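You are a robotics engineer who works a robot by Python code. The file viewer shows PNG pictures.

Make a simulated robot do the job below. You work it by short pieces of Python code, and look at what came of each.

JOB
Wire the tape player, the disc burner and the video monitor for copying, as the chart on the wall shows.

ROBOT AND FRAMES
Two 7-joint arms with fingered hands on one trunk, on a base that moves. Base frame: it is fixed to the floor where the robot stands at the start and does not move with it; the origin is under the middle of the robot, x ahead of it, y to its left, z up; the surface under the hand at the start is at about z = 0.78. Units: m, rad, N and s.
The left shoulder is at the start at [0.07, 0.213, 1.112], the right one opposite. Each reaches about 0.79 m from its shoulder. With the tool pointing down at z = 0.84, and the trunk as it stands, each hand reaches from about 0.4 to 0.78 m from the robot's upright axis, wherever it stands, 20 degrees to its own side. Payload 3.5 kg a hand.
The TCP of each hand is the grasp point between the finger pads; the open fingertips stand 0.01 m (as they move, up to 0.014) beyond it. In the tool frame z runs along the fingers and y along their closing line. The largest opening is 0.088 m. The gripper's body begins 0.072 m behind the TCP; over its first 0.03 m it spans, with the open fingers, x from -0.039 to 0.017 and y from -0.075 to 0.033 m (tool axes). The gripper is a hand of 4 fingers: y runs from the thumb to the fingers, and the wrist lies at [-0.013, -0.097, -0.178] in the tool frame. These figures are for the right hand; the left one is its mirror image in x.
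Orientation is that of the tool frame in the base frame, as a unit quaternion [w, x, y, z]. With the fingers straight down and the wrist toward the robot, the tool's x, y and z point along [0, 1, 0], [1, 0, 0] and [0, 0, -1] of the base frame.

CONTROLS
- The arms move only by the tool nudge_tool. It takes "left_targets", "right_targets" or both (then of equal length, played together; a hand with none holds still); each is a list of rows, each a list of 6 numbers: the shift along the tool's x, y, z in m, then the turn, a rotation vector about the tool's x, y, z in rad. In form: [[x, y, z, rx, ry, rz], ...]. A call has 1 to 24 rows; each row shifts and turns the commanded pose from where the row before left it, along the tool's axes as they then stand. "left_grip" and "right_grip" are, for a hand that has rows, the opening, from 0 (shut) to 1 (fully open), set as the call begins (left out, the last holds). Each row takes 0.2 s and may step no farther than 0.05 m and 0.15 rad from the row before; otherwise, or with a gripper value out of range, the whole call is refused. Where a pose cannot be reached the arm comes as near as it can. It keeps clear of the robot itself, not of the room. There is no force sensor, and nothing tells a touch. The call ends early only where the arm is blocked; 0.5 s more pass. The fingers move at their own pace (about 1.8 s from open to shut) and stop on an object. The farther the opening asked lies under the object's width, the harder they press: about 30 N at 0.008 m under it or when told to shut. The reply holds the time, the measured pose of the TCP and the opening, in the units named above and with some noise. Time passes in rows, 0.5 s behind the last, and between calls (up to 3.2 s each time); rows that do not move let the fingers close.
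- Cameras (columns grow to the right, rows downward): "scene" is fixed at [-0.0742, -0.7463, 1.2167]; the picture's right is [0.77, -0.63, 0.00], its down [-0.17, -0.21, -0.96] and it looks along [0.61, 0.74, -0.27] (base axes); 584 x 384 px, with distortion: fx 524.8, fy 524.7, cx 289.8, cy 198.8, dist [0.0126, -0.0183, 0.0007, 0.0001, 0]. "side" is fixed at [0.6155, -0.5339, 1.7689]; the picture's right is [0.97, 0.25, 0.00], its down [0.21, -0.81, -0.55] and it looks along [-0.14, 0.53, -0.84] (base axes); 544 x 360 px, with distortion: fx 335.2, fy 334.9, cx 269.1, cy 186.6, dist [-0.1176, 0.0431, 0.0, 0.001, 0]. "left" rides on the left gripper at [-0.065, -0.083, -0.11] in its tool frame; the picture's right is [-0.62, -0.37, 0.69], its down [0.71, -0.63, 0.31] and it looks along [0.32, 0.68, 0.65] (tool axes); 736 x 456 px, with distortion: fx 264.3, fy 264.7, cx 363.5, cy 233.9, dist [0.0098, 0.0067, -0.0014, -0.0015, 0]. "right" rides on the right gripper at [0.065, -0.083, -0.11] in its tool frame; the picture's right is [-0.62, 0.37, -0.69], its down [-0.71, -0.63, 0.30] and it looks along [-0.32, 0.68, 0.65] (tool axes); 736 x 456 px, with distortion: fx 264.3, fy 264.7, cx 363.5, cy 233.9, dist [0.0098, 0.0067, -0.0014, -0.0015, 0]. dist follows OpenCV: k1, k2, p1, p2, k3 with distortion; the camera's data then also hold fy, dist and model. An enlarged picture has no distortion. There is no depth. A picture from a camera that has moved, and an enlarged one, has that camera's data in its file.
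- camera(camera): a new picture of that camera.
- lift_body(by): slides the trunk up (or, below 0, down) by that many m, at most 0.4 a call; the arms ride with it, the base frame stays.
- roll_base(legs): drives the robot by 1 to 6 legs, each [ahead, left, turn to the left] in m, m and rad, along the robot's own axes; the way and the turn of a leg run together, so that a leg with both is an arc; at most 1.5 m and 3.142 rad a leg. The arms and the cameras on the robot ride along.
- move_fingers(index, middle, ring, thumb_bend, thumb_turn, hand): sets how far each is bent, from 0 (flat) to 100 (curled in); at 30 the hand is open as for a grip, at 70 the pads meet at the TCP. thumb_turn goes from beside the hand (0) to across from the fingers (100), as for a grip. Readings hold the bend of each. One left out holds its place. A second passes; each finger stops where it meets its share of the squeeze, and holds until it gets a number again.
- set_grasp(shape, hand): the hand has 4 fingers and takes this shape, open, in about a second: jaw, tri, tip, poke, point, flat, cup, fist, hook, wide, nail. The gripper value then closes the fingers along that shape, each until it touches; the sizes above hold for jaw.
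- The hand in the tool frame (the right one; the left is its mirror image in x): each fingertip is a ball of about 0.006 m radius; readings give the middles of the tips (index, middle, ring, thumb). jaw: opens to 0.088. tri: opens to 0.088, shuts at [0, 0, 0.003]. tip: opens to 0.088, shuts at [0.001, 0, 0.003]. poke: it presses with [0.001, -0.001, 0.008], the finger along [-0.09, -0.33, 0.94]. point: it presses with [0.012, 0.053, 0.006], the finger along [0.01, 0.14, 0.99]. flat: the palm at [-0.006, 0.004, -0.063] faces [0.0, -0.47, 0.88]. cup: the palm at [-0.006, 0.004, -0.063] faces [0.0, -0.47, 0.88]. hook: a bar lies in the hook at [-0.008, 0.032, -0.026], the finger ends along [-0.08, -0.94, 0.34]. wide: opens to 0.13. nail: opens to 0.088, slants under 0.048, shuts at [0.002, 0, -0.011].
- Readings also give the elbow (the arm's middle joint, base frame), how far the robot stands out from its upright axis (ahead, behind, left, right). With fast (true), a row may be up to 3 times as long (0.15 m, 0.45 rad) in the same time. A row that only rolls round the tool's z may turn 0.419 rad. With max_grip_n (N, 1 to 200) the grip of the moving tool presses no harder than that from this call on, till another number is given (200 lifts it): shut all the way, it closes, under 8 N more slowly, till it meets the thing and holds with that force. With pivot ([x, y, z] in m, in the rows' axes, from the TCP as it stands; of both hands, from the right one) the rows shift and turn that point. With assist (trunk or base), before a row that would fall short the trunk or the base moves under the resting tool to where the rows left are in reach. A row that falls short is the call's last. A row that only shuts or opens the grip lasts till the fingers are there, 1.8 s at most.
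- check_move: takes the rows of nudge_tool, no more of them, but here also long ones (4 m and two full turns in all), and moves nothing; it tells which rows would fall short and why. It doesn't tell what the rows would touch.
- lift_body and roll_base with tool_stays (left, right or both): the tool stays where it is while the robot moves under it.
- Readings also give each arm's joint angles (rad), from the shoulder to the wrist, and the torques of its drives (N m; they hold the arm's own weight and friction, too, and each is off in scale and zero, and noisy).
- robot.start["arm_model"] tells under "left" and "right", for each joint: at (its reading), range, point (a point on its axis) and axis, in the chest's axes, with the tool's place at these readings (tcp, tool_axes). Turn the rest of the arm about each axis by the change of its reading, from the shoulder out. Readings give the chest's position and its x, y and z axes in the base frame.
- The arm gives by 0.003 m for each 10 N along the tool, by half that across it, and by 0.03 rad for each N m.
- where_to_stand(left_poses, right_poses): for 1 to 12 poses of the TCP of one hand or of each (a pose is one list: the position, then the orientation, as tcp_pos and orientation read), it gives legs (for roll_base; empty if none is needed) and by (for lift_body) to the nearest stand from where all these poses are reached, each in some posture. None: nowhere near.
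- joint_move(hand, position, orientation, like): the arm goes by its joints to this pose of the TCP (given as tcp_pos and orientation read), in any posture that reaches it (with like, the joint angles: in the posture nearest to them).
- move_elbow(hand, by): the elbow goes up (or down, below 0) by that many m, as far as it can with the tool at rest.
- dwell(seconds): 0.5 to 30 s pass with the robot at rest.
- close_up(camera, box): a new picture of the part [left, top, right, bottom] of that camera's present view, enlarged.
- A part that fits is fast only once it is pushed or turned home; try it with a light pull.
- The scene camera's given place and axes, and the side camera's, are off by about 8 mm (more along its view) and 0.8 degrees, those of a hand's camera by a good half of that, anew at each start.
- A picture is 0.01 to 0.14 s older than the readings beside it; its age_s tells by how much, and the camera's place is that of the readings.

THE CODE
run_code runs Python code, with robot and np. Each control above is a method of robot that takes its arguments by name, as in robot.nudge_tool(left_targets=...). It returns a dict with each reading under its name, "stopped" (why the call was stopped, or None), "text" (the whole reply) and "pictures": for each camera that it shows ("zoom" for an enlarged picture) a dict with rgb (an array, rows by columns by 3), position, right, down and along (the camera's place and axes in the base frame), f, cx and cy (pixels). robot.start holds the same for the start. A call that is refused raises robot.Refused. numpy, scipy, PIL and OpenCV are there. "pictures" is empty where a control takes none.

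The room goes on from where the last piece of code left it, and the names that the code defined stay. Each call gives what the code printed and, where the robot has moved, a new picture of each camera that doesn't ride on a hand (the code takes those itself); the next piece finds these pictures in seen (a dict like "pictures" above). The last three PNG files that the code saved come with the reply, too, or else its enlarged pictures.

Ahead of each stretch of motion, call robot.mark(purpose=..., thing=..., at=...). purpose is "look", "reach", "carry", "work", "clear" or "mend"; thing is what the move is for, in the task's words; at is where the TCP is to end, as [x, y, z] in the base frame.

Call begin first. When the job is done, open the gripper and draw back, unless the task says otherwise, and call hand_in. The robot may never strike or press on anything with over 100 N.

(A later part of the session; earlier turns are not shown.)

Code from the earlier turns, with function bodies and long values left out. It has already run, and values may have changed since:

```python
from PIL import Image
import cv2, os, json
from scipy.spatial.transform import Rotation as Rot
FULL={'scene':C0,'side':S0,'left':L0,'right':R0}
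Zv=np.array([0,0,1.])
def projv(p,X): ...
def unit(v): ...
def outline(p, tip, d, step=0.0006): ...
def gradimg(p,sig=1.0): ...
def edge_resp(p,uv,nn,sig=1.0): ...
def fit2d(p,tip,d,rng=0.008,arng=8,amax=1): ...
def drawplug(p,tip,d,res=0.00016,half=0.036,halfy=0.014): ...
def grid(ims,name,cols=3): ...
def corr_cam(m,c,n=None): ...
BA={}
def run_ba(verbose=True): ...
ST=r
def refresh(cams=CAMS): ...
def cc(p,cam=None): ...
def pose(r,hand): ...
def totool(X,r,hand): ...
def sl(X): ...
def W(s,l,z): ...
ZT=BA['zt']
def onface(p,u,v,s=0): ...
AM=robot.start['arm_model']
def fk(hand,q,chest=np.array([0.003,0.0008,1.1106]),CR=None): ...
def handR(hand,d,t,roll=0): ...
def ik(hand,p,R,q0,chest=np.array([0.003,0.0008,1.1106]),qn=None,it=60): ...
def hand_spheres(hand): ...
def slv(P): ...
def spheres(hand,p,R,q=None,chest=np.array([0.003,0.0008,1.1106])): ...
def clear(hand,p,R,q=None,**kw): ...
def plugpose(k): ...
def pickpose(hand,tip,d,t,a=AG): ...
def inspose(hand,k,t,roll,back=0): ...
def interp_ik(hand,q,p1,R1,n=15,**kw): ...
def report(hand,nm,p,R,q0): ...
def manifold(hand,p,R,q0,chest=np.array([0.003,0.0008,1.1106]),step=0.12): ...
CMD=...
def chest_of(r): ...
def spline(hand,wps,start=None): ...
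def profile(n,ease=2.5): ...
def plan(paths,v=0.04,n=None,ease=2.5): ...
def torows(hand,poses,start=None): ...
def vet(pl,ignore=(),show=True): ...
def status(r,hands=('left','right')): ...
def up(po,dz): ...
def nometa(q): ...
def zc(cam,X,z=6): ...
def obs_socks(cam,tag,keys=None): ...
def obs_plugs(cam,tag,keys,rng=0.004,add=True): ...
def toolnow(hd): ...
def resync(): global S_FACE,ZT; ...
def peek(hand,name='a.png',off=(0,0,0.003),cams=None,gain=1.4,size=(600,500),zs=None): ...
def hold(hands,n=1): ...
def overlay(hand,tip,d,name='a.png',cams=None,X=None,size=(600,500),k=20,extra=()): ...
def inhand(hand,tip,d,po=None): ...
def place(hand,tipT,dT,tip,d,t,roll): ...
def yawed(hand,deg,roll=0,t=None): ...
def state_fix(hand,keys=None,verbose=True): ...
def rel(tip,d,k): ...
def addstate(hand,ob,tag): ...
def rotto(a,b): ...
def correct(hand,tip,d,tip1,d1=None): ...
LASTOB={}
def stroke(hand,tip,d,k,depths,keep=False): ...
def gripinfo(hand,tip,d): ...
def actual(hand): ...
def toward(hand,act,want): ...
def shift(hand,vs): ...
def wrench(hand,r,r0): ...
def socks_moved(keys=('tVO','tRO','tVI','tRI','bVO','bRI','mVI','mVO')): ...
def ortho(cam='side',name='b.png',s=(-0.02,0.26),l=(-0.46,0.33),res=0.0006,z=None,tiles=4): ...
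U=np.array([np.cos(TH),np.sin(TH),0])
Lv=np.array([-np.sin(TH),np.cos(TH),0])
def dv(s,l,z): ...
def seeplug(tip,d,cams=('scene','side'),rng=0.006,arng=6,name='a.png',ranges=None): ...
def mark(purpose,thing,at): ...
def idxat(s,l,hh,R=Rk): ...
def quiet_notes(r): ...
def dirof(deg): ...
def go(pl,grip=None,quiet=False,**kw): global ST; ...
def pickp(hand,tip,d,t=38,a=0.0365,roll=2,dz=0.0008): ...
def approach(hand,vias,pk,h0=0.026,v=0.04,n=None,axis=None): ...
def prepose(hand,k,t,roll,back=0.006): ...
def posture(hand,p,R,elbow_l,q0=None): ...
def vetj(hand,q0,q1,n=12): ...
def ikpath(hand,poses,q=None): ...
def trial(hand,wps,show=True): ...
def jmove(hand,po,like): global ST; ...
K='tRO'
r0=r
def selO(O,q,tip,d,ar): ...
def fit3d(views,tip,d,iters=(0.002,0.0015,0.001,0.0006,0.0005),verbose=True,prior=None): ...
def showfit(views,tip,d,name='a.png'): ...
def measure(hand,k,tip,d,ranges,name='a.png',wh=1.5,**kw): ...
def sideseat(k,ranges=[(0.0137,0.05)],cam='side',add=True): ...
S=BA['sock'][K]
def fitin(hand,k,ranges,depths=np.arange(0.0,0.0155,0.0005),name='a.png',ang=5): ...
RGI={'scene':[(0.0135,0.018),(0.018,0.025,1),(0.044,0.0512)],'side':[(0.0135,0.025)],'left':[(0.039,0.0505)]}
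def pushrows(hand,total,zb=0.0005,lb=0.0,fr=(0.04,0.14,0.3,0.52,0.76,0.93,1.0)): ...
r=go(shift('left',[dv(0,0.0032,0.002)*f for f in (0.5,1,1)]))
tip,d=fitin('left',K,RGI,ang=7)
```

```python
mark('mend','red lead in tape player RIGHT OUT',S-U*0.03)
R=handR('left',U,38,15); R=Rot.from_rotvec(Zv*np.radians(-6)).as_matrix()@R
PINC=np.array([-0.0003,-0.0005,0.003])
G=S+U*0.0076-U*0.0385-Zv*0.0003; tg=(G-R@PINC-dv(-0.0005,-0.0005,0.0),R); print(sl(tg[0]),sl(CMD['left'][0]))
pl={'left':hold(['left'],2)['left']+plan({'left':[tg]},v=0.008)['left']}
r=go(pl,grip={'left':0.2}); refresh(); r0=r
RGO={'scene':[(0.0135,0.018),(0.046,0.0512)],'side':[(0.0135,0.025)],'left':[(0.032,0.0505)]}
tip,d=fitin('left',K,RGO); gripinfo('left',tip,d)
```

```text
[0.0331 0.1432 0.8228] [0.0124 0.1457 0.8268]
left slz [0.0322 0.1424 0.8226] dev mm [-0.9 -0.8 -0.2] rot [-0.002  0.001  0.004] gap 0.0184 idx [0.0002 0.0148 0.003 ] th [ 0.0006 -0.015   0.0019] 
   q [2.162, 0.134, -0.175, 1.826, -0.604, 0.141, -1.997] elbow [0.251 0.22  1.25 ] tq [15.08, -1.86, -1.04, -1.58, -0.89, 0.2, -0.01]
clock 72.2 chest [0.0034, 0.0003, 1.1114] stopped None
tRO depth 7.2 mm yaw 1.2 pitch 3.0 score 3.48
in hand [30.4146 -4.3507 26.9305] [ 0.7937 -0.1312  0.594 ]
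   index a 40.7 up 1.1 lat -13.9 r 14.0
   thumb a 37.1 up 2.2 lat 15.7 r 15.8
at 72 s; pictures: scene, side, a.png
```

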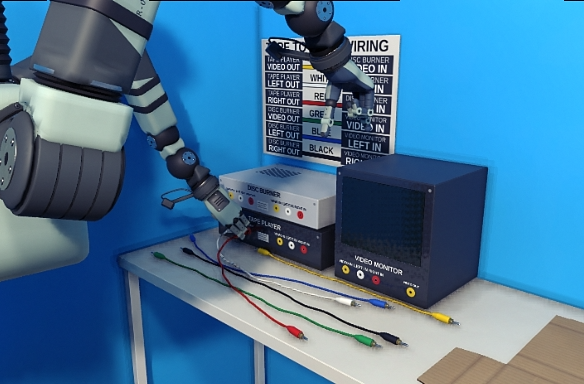

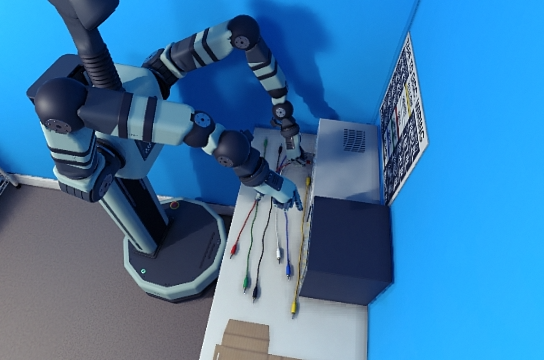

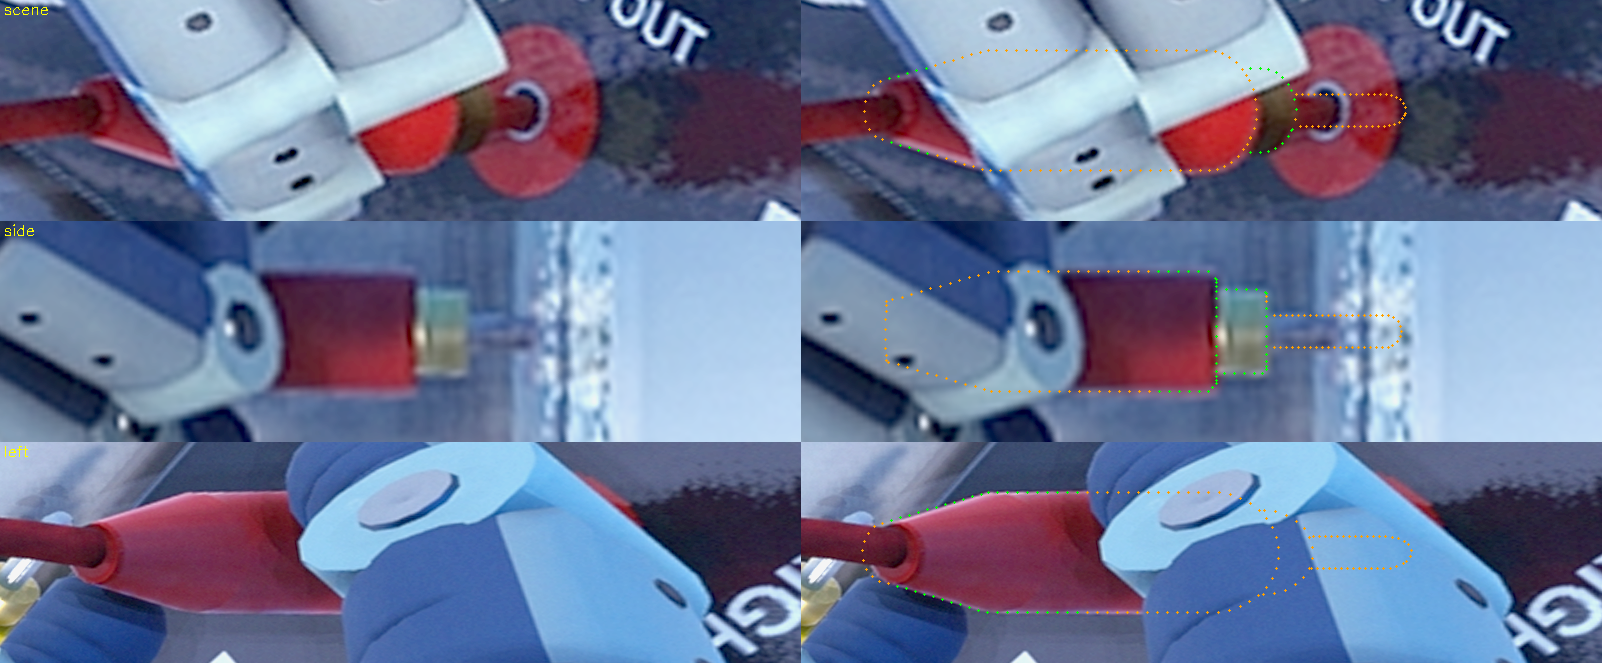

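```python
a=dv(-0.001,-0.0003,-0.0024); b=a+dv(0,0.0009,0.0016)
r=go(shift('left',[a,a,a,a,b]),grip={'left':0.0},max_grip_n=30); refresh(); print('force',wrench('left',r,r0))
RGI={'scene':[(0.0135,0.018),(0.046,0.0512)],'side':[(0.0135,0.025)],'left':[(0.041,0.0505)]}
tip,d=fitin('left',K,RGI); gripinfo('left',tip,d)
```

```text
left slz [0.0317 0.1446 0.82  ] dev mm [-0.4  0.8 -2. ] rot [-0.004  0.003  0.004] gap 0.0067 idx [-0.0001  0.0077  0.0026] th [ 0.     -0.008   0.0011] 
   q [2.155, 0.138, -0.175, 1.813, -0.606, 0.136, -1.997] elbow [0.25  0.222 1.25 ] tq [15.45, -1.2, -0.74, -1.06, -0.93, 0.07, 0.01]
clock 73.7 chest [0.0036, 0.0004, 1.1114] stopped None
force [-1.5 -0.3 -1.2]
tRO depth 7.1 mm yaw -1.2 pitch 0.0 score 3.51
in hand [30.1498 -3.0125 24.3286] [ 0.7742 -0.0759  0.6284]
   index a 37.9 up -2.2 lat -7.9 r 8.2
   thumb a 37.6 up -1.0 lat 7.9 r 7.9
at 74 s; pictures: scene, side, a.png
```

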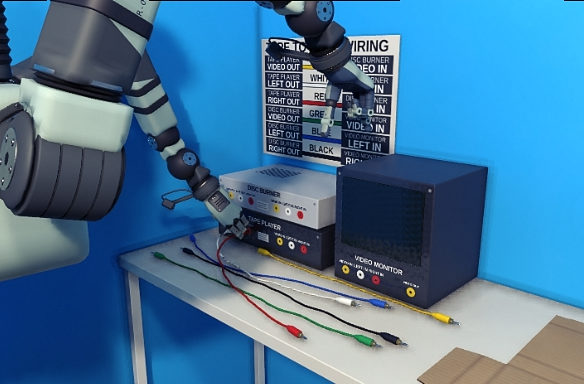

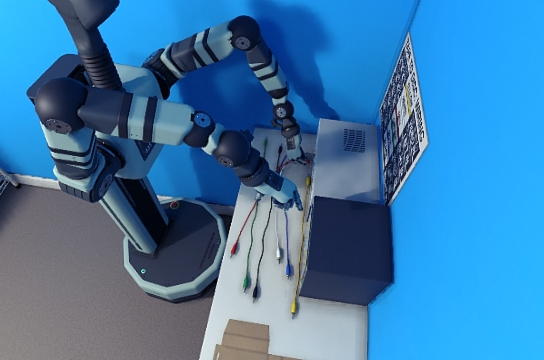

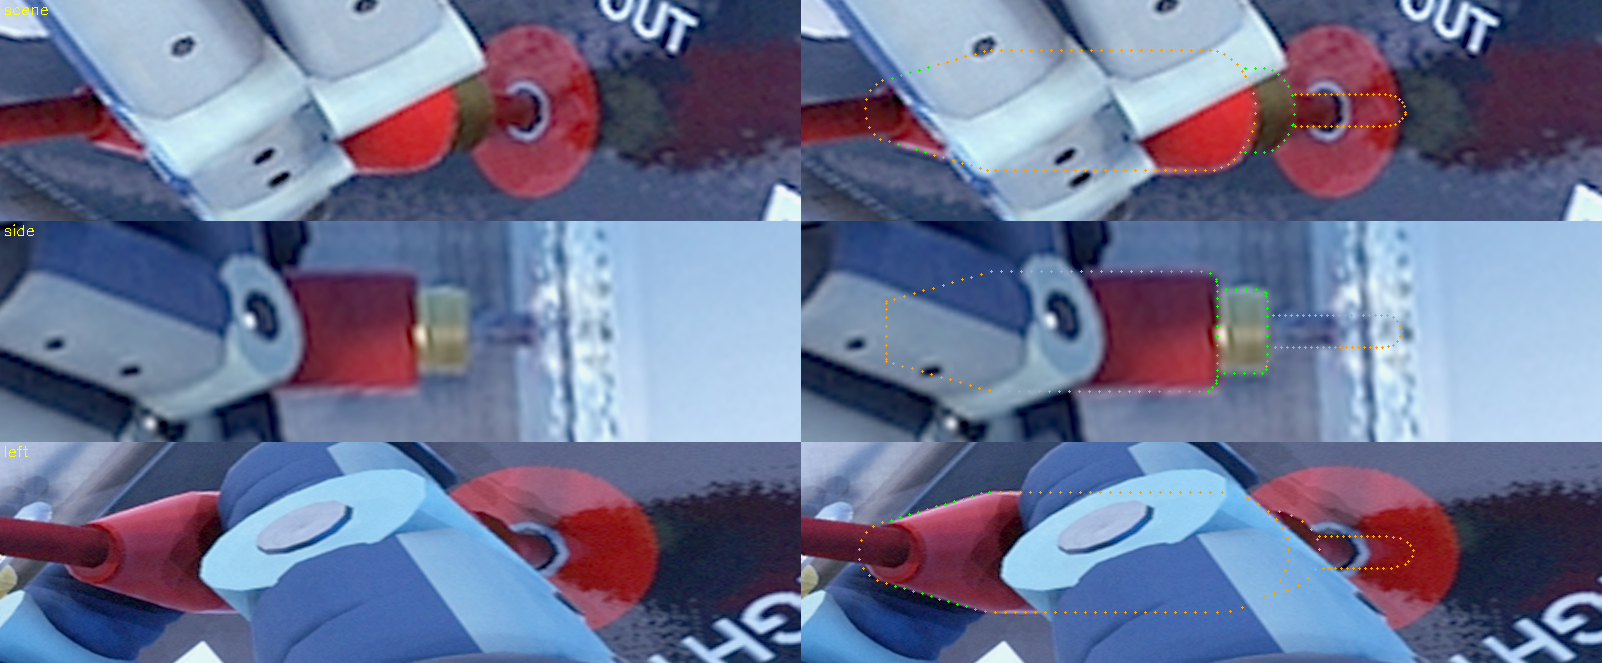

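```python
mark('work','red lead into tape player RIGHT OUT',CMD['left'][0]+U*0.007)
r=go(pushrows('left',0.010,0.0022,0.0012,fr=(0.2,0.55,0.87,1))); refresh(); print('force',wrench('left',r,r0))
tip,d=fitin('left',K,RGI); gripinfo('left',tip,d)
```

```text
left slz [0.0286 0.1446 0.8229] dev mm [ 6.5 -0.5 -1.3] rot [-0.004  0.014  0.001] gap 0.007 idx [-0.0001  0.0077  0.0026] th [-0.0013 -0.0087  0.0025] 
   q [2.15, 0.14, -0.175, 1.782, -0.604, 0.103, -1.977] elbow [0.25  0.221 1.246] tq [19.08, -1.26, -1.3, -6.61, -0.45, 2.27, -0.29]
clock 75.0 chest [0.001, 0.0002, 1.1118] stopped None
force [11.3 -0.9 -0.7]
tRO depth 9.1 mm yaw -1.8 pitch -2.5 score 3.54
in hand [27.9625 -2.2515 24.7332] [ 0.7562 -0.0621  0.6513]
   index a 36.3 up -1.5 lat -7.7 r 7.9
   thumb a 36.2 up -2.3 lat 8.7 r 9.0
at 75 s; pictures: scene, side, a.png
```

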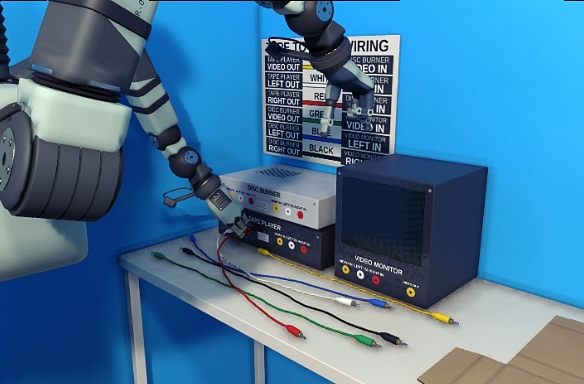

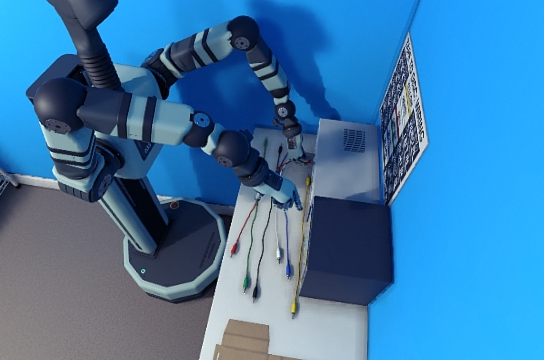

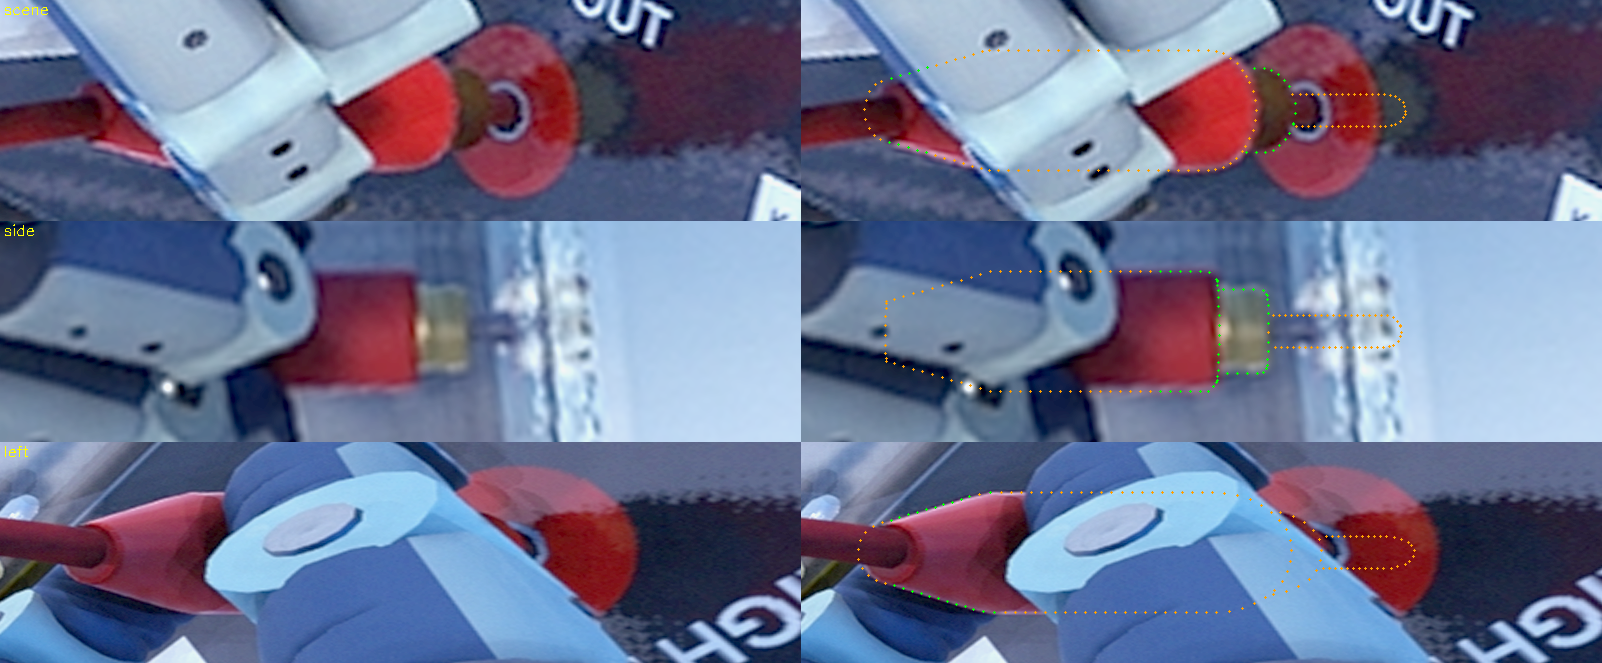

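```python
r=go(pushrows('left',0.007,-0.0003,-0.0002,fr=(0.35,0.8,1))); refresh(); print('force',wrench('left',r,r0))
tip,d=fitin('left',K,RGI); gripinfo('left',tip,d)
```

```text
left slz [0.0234 0.1448 0.8218] dev mm [ 8.3 -0.  -2.1] rot [-0.001  0.014 -0.002] gap 0.007 idx [-0.0011  0.0091  0.0038] th [-0.0013 -0.0088  0.0018] 
   q [2.14, 0.136, -0.171, 1.756, -0.6, 0.091, -1.969] elbow [0.248 0.221 1.246] tq [20.62, -1.23, -1.6, -7.92, -0.36, 2.76, -0.38]
clock 75.8 chest [0.0009, 0.0002, 1.1118] stopped None
force [13.1 -1.7 -2.6]
tRO depth 14.1 mm yaw -0.5 pitch -0.2 score 3.89
in hand [28.1314 -3.2034 23.7557] [ 0.7735 -0.0963  0.6264]
   index a 36.3 up -2.9 lat -8.8 r 9.3
   thumb a 36.0 up -1.5 lat 9.1 r 9.2
at 76 s; pictures: scene, side, a.png
```

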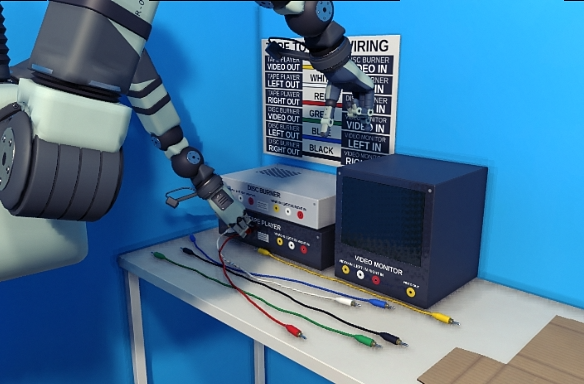

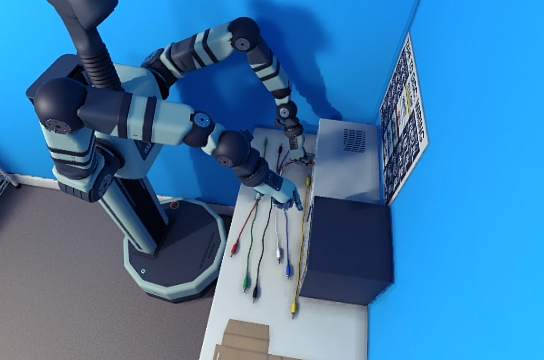

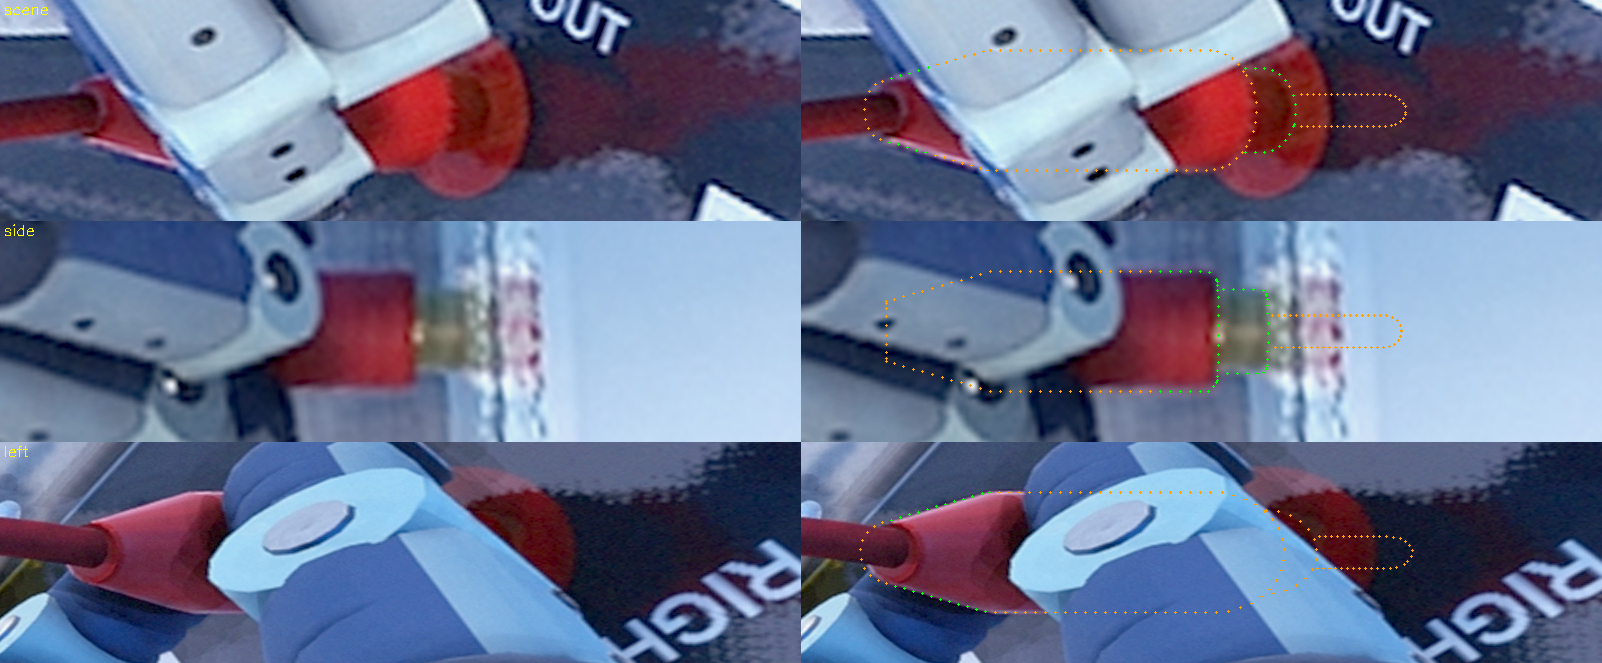

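```python
r=go(pushrows('left',-0.012,-0.0022,-0.0011,fr=(0.45,0.85,1))); refresh(); print('force',wrench('left',r,r0))
tip,d=fitin('left',K,RGI); gripinfo('left',tip,d)
Image.fromarray(np.vstack([ortho('side',None),ortho('scene',None)])).save('b.png')
```

```text
left slz [0.0242 0.144  0.8206] dev mm [-2.9  0.2 -1.1] rot [ 0.001 -0.004  0.002] gap 0.0069 idx [-0.0002  0.0072  0.0024] th [-0.0008 -0.0091  0.0024] 
   q [2.15, 0.133, -0.175, 1.792, -0.602, 0.129, -1.99] elbow [0.249 0.222 1.246] tq [15.45, -2.24, -0.57, -0.48, -1.06, -0.09, 0.03]
clock 76.7 chest [0.004, -0.0, 1.1122] stopped None
force [-2.6  0.1 -1.4]
tRO depth 14.0 mm yaw -1.0 pitch -0.8 score 3.61
in hand [29.4589 -3.0308 25.0413] [ 0.7614 -0.0789  0.6435]
   index a 38.0 up -1.9 lat -7.3 r 7.5
   thumb a 37.1 up -2.2 lat 9.0 r 9.3
at 77 s; pictures: scene, side, a.png, b.png
```

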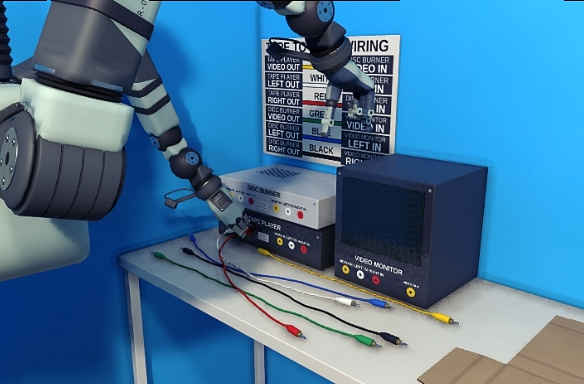

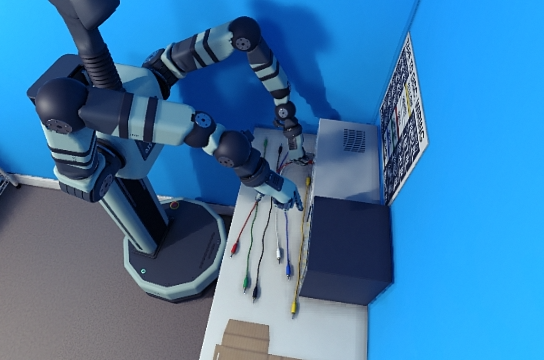

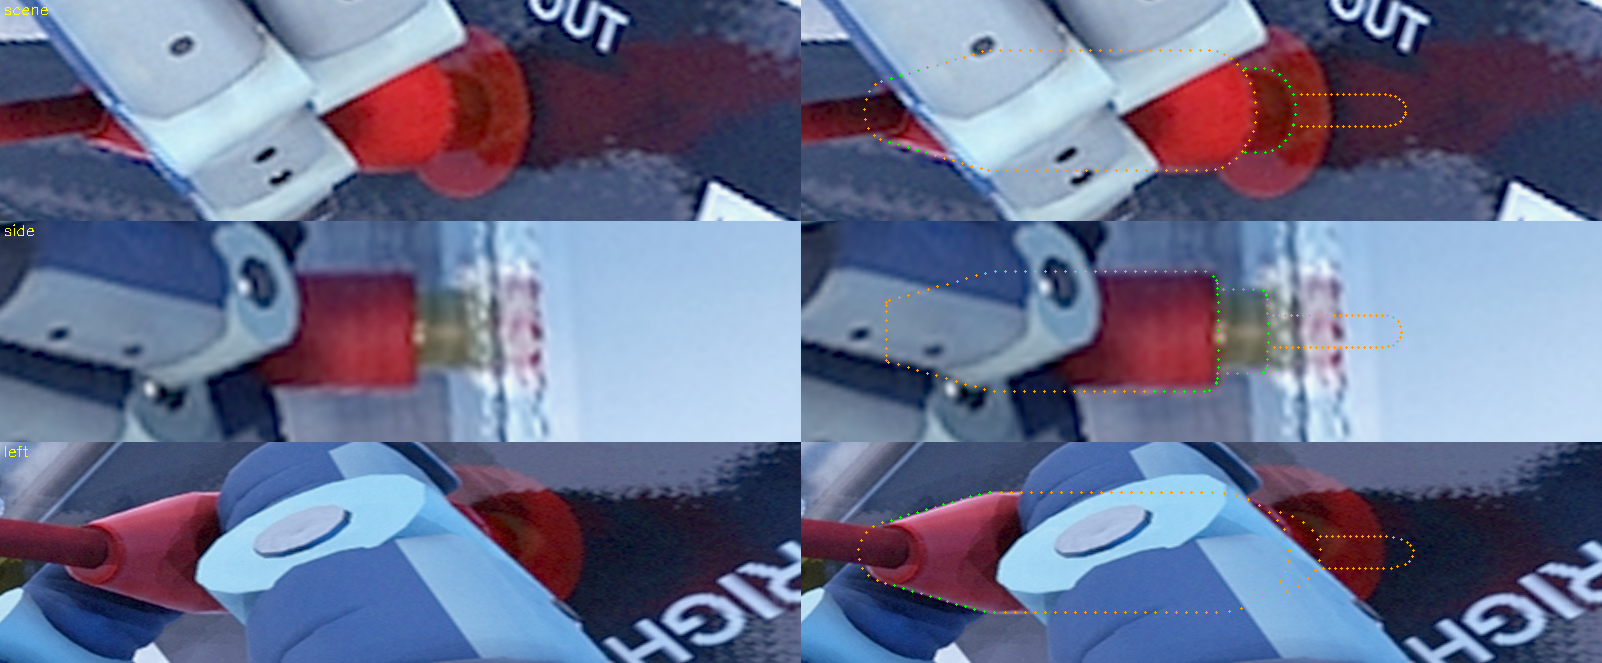

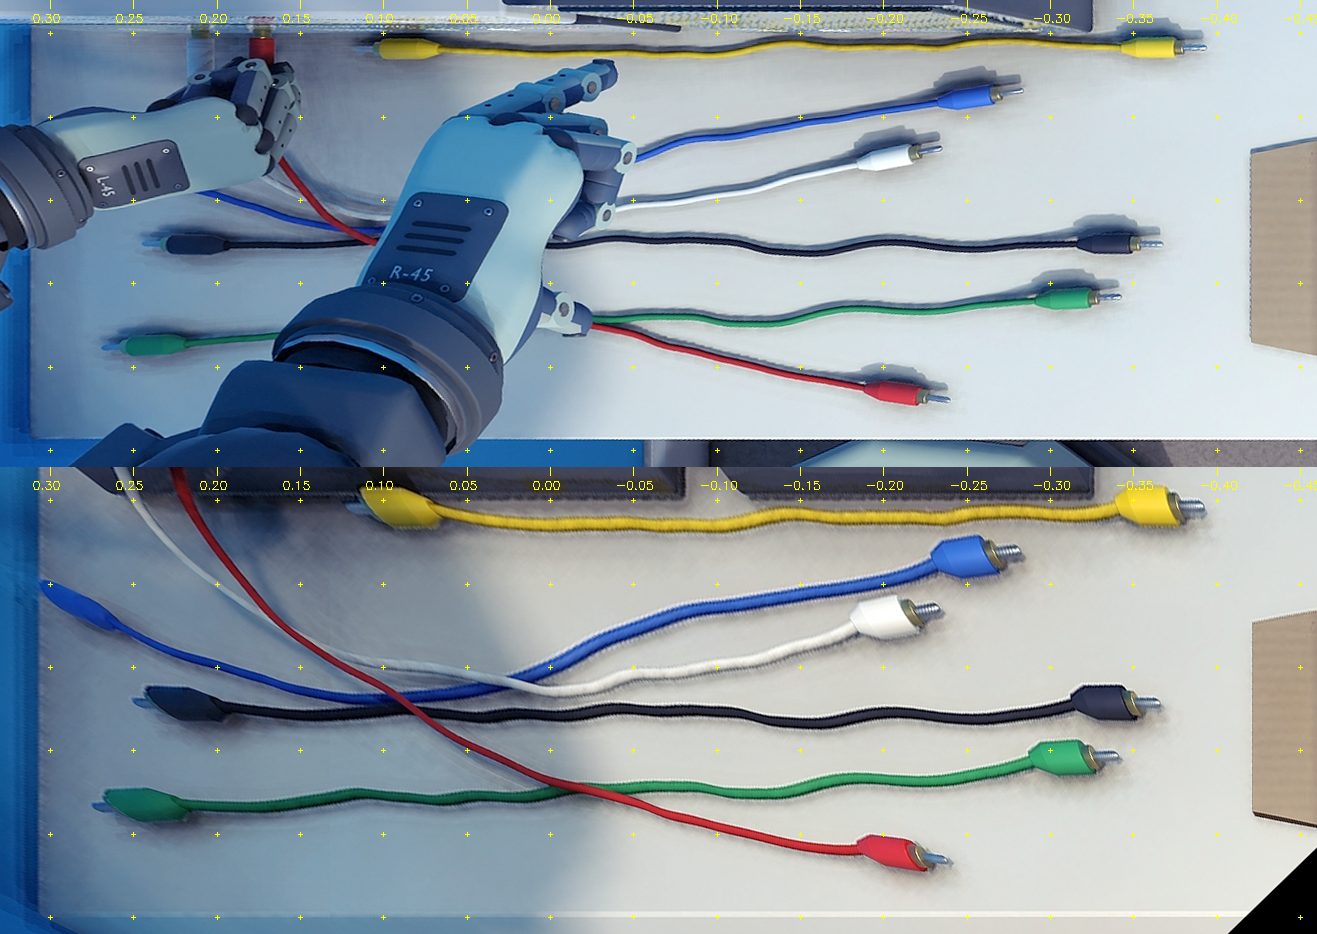

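```python
addstate('left',LASTOB['left'],'L8')
p,R=actual('left'); fx=state_fix('left',verbose=False)[0]; ims=[]
PTS={'PIP':[-0.003,0.031,-0.026],'DIP':[-0.001,0.018,-0.009],'MCP':[-0.009,0.028,-0.068],'mPIP':[0.010,0.026,-0.025],'rPIP':[0.026,0.022,-0.0296]}
X=p+R@[0,0.025,-0.028]
for cam,z,sc in (('scene',6,3),('side',6,4),('left',2.6,1.3)):
    q=zc(cam,X,z); q=fx(q) if cam=='left' else q
    im=cv2.resize(np.clip(q['rgb']*1.4,0,255).astype(np.uint8),None,fx=sc,fy=sc,interpolation=cv2.INTER_CUBIC)
    for k,t in PTS.items():
        Y=p+R@t; uv=projv(q,Y)*sc; rad=sc*0.0075*q['f']/((Y-q['position'])@q['along']); cv2.circle(im,tuple(int(x*16) for x in uv-0.5),int(rad*16),(255,0,0),1,cv2.LINE_AA,4); cv2.putText(im,k,tuple(int(x) for x in uv),0,0.4,(255,255,0),1)
    u,v=(projv(q,X)*sc).astype(int); u=max(u,280); v=max(v,280); ims.append((im[v-280:v+280,u-280:u+280],cam))
grid(ims,'a.png')
```

```text
at 77 s; pictures: a.png
```

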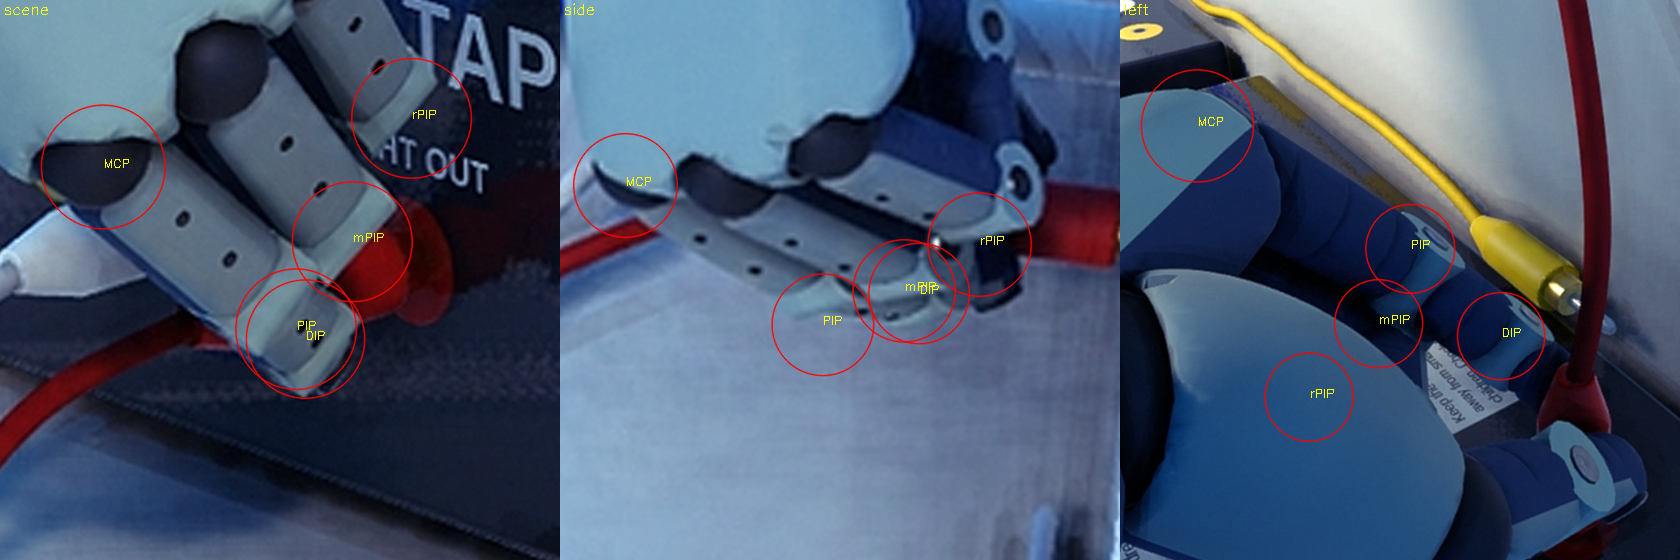

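```python
import inspect, time
refresh()
Image.fromarray(FULL['scene']['rgb']).resize((1168,768),Image.BICUBIC).save('a.png')
o=ortho('side','b.png')
Image.fromarray(FULL['side']['rgb']).resize((1088,720),Image.BICUBIC).save('c.png')
status(ST)
```

```text
left slz [0.0242 0.144  0.8206] dev mm [-2.9  0.2 -1.1] rot [ 0.001 -0.004  0.002] gap 0.0069 idx [-0.0002  0.0072  0.0024] th [-0.0008 -0.0091  0.0024] 
   q [2.15, 0.133, -0.175, 1.792, -0.602, 0.129, -1.99] elbow [0.249 0.222 1.246] tq [15.45, -2.24, -0.57, -0.48, -1.06, -0.09, 0.03]
right slz [ 0.0841 -0.2058  1.0984] dev mm [-0.9  1.  -0.2] rot [-0.001  0.001  0.   ] gap 0.0879 idx [0.0001 0.0487 0.0018] th [-0.0007 -0.0501  0.0009] 
   q [2.866, 0.087, 0.309, 1.808, 0.326, -0.422, -0.016] elbow [ 0.453 -0.247  1.388] tq [10.13, 0.56, 1.21, -5.51, -0.04, 0.44, 0.02]
clock 76.7 chest [0.004, -0.0, 1.1122] stopped None
at 77 s; pictures: a.png, b.png, c.png
```

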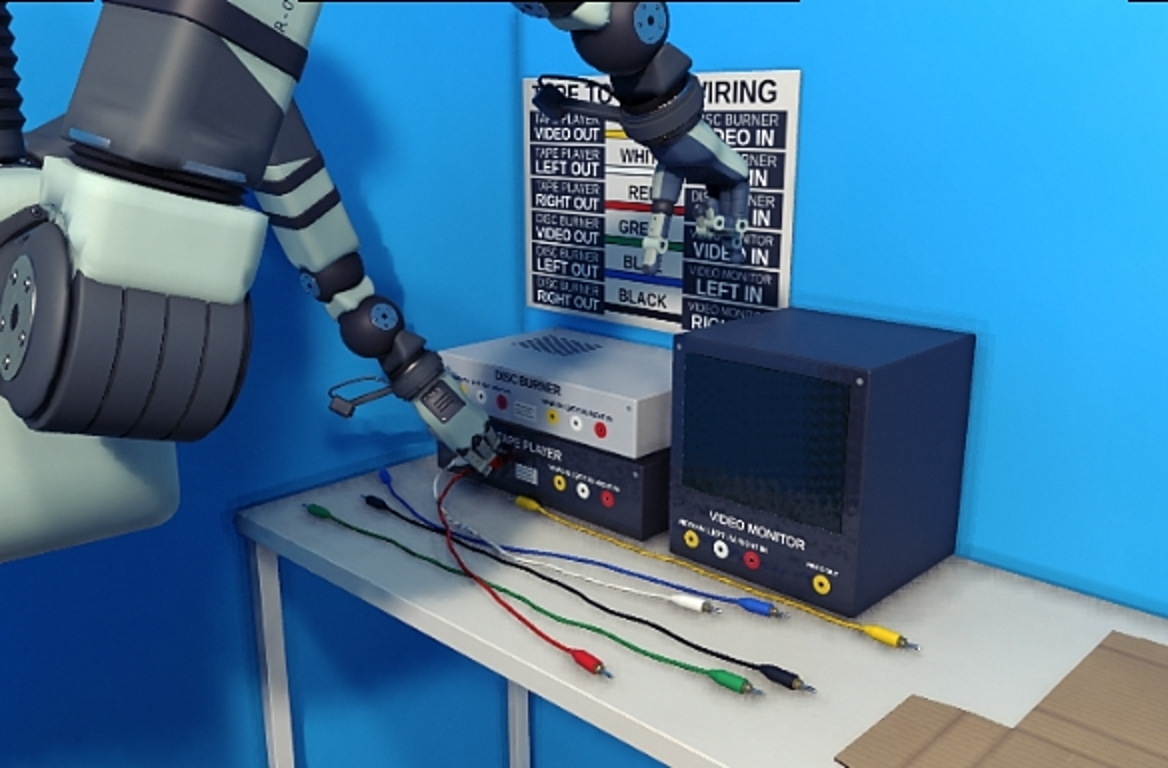

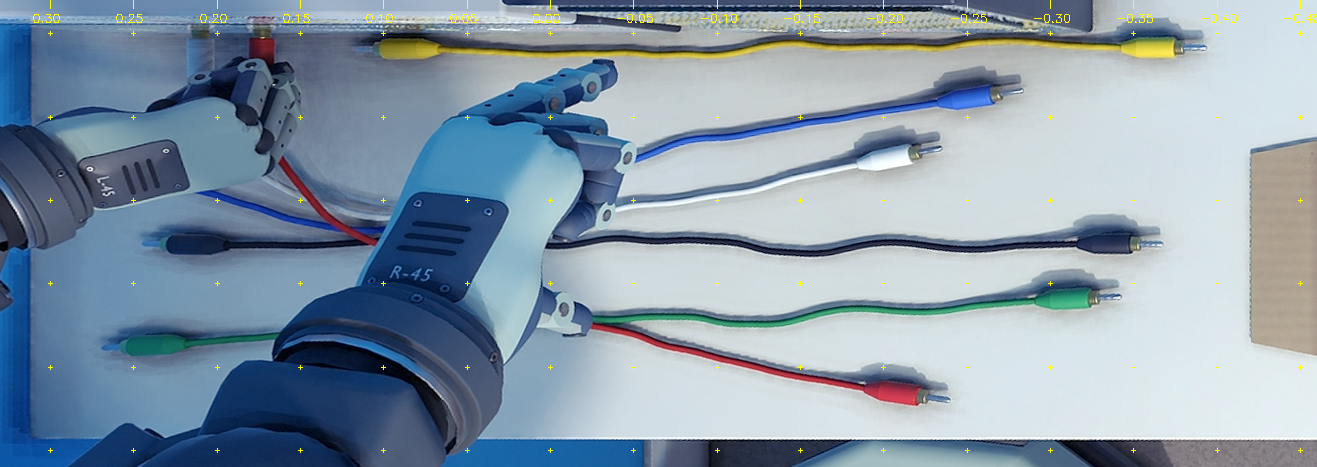

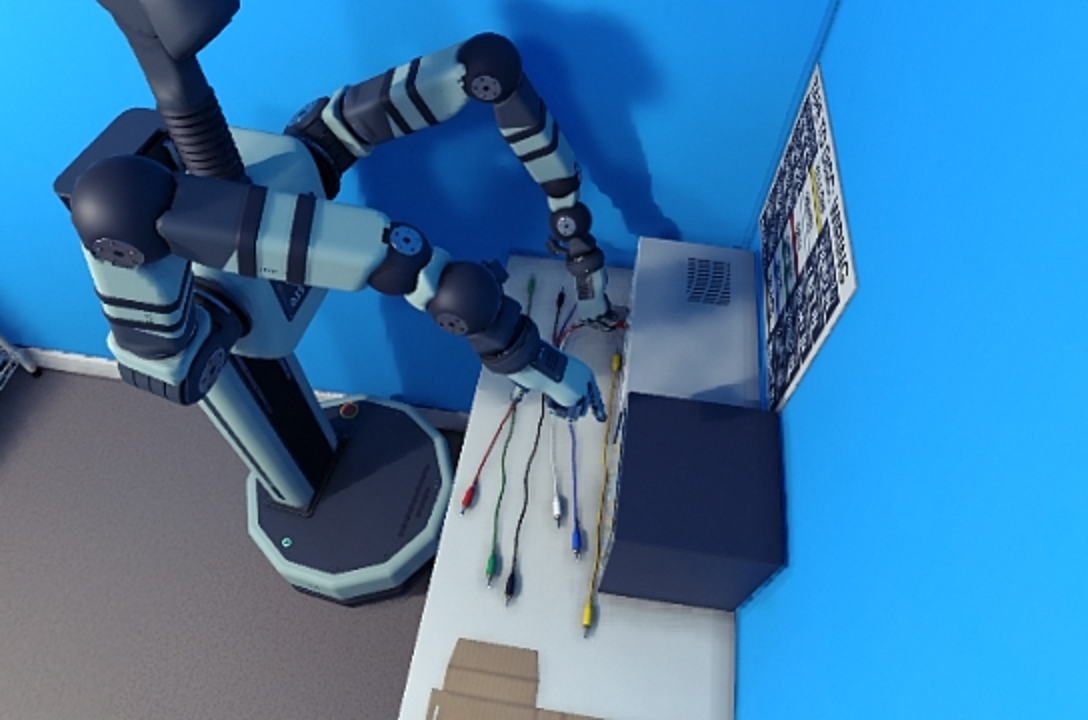

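```python
tY,dY=seeplug(*plugpose('yellow_R'))
def hangR(hand,az,t,d=-Zv):
    """hand at a hanging plug; az: direction from plug to hand, deg from +l toward the robot"""
    e=np.cos(np.radians(az))*Lv-np.sin(np.radians(az))*U; e=unit(e-d*(e@d)); t=np.radians(t); sg=1 if hand=='left' else -1
    z=np.sin(t)*d-np.cos(t)*e; x=sg*(np.cos(t)*d+np.sin(t)*e); return np.array([x,np.cross(z,x),z]).T
ch=chest_of(ST)
for az in (-20,0,20,40):
  for t in (28,38):
    R=hangR('left',az,t); p=W(0.08,0.0,ZT+0.058)
    print('az',az,'t',t,end=' ')
    q=trial('left',[(CMD['left'][0]+dv(0.02,0,0.025),CMD['left'][1]),(p-R[:,2]*0.04,R),(p,R)])
    print('    ',{k:c for k,c in clear('left',p,R,q,chest=ch).items() if c[0]<45})
print(np.array(AM['left']['range']).T, np.array(AM['right']['range']).T)
for t in (-5,0,5):
  for a in (0.031,0.0365):
    pk=pickp('right',tY,dY,t=t,a=a,roll=0); q,e=interp_ik('right',np.array(ST['right_joint angles']),*pk,chest=ch)
    print(t,a,q.round(2),round(e,4),{k:c for k,c in clear('right',*pk,q,chest=ch).items() if c[0]<45})
```

```text
plug tip [ 0.0085 -0.3946  0.7868] yaw -90.1 moved [ 0.1  0.  -0.3] score 4.68
az -20 t 28 23 rows q [ 1.71  0.59  0.48  1.6  -0.64 -0.14 -0.27] elbow [0.242 0.328 1.123] wall -94 err 0.0001
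     {'tape': (23, 13), 'burner': (23, 14), 'wallL': (-68, 23), 'table': (43, 9)}
az -20 t 38 22 rows q [ 1.86  0.51  0.38  1.69 -0.55 -0.03 -0.29] elbow [0.239 0.31  1.161] wall -77 err 0.0001
     {'tape': (24, 13), 'burner': (25, 13), 'wallL': (-50, 23)}
az 0 t 28 25 rows q [ 1.76  0.58  0.41  1.86 -0.69  0.38 -0.26] elbow [0.242 0.326 1.133] wall -107 err 0.0001
     {'tape': (39, 3), 'burner': (41, 3), 'wallL': (-66, 23), 'table': (43, 9)}
az 0 t 38 24 rows q [ 1.91  0.48  0.35  1.92 -0.51  0.47 -0.17] elbow [0.238 0.302 1.174] wall -84 err 0.0001
     {'tape': (39, 3), 'burner': (41, 3), 'wallL': (-42, 23)}
az 20 t 28 26 rows q [ 1.69  0.52  0.48  2.01 -0.73  0.9  -0.27] elbow [0.234 0.31  1.119] wall -110 err 0.0001
     {'wallL': (-50, 23), 'table': (43, 9)}
az 20 t 38 26 rows q [ 1.9   0.4   0.46  2.06 -0.24  0.95  0.17] elbow [0.231 0.276 1.178] wall -81 err 0.0001
     {'wallL': (-16, 23)}
az 40 t 28 28 rows q [ 0.76  0.55  1.52  1.99 -1.24  1.09 -1.51] elbow [0.315 0.312 0.918] wall -108 err 0.0001
     {'wallL': (-52, 23), 'table': (43, 9)}
az 40 t 38 28 rows q [ 1.17  0.65  1.47  2.07  0.33  1.4  -0.04] elbow [0.264 0.334 1.012] wall -124 err 0.0001
     {'wallL': (-74, 23)}
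[[-1.1519 -0.4014 -2.5656  0.0349 -1.4661 -2.0071 -3.002 ]
 [ 2.9671  2.5656  2.5656  2.5133  1.4661  2.0071  3.002 ]] [[-1.1519 -0.4014 -2.5656  0.0349 -1.4661 -2.0071 -3.002 ]
 [ 2.9671  2.5656  2.5656  2.5133  1.4661  2.0071  3.002 ]]
-5 0.031 [ 1.93  0.41  0.11  1.29 -0.13 -0.08 -0.45] 0.0 {'monitor': (22, 4), 'table': (2, 0)}
-5 0.0365 [ 1.93  0.4   0.11  1.3  -0.12 -0.07 -0.44] 0.0 {'monitor': (16, 4), 'table': (2, 0)}
0 0.031 [ 1.95  0.35  0.08  1.33 -0.07 -0.02 -0.44] 0.0 {'monitor': (15, 15), 'table': (2, 0)}
0 0.0365 [ 1.95  0.34  0.08  1.34 -0.07 -0.01 -0.43] 0.0 {'monitor': (10, 15), 'table': (2, 0)}
5 0.031 [ 1.96  0.29  0.06  1.36 -0.01  0.04 -0.43] 0.0 {'monitor': (8, 15), 'table': (2, 0)}
5 0.0365 [ 1.96  0.28  0.06  1.37 -0.    0.05 -0.42] 0.0 {'monitor': (2, 15), 'table': (2, 0)}
at 77 s; pictures: a.png
```

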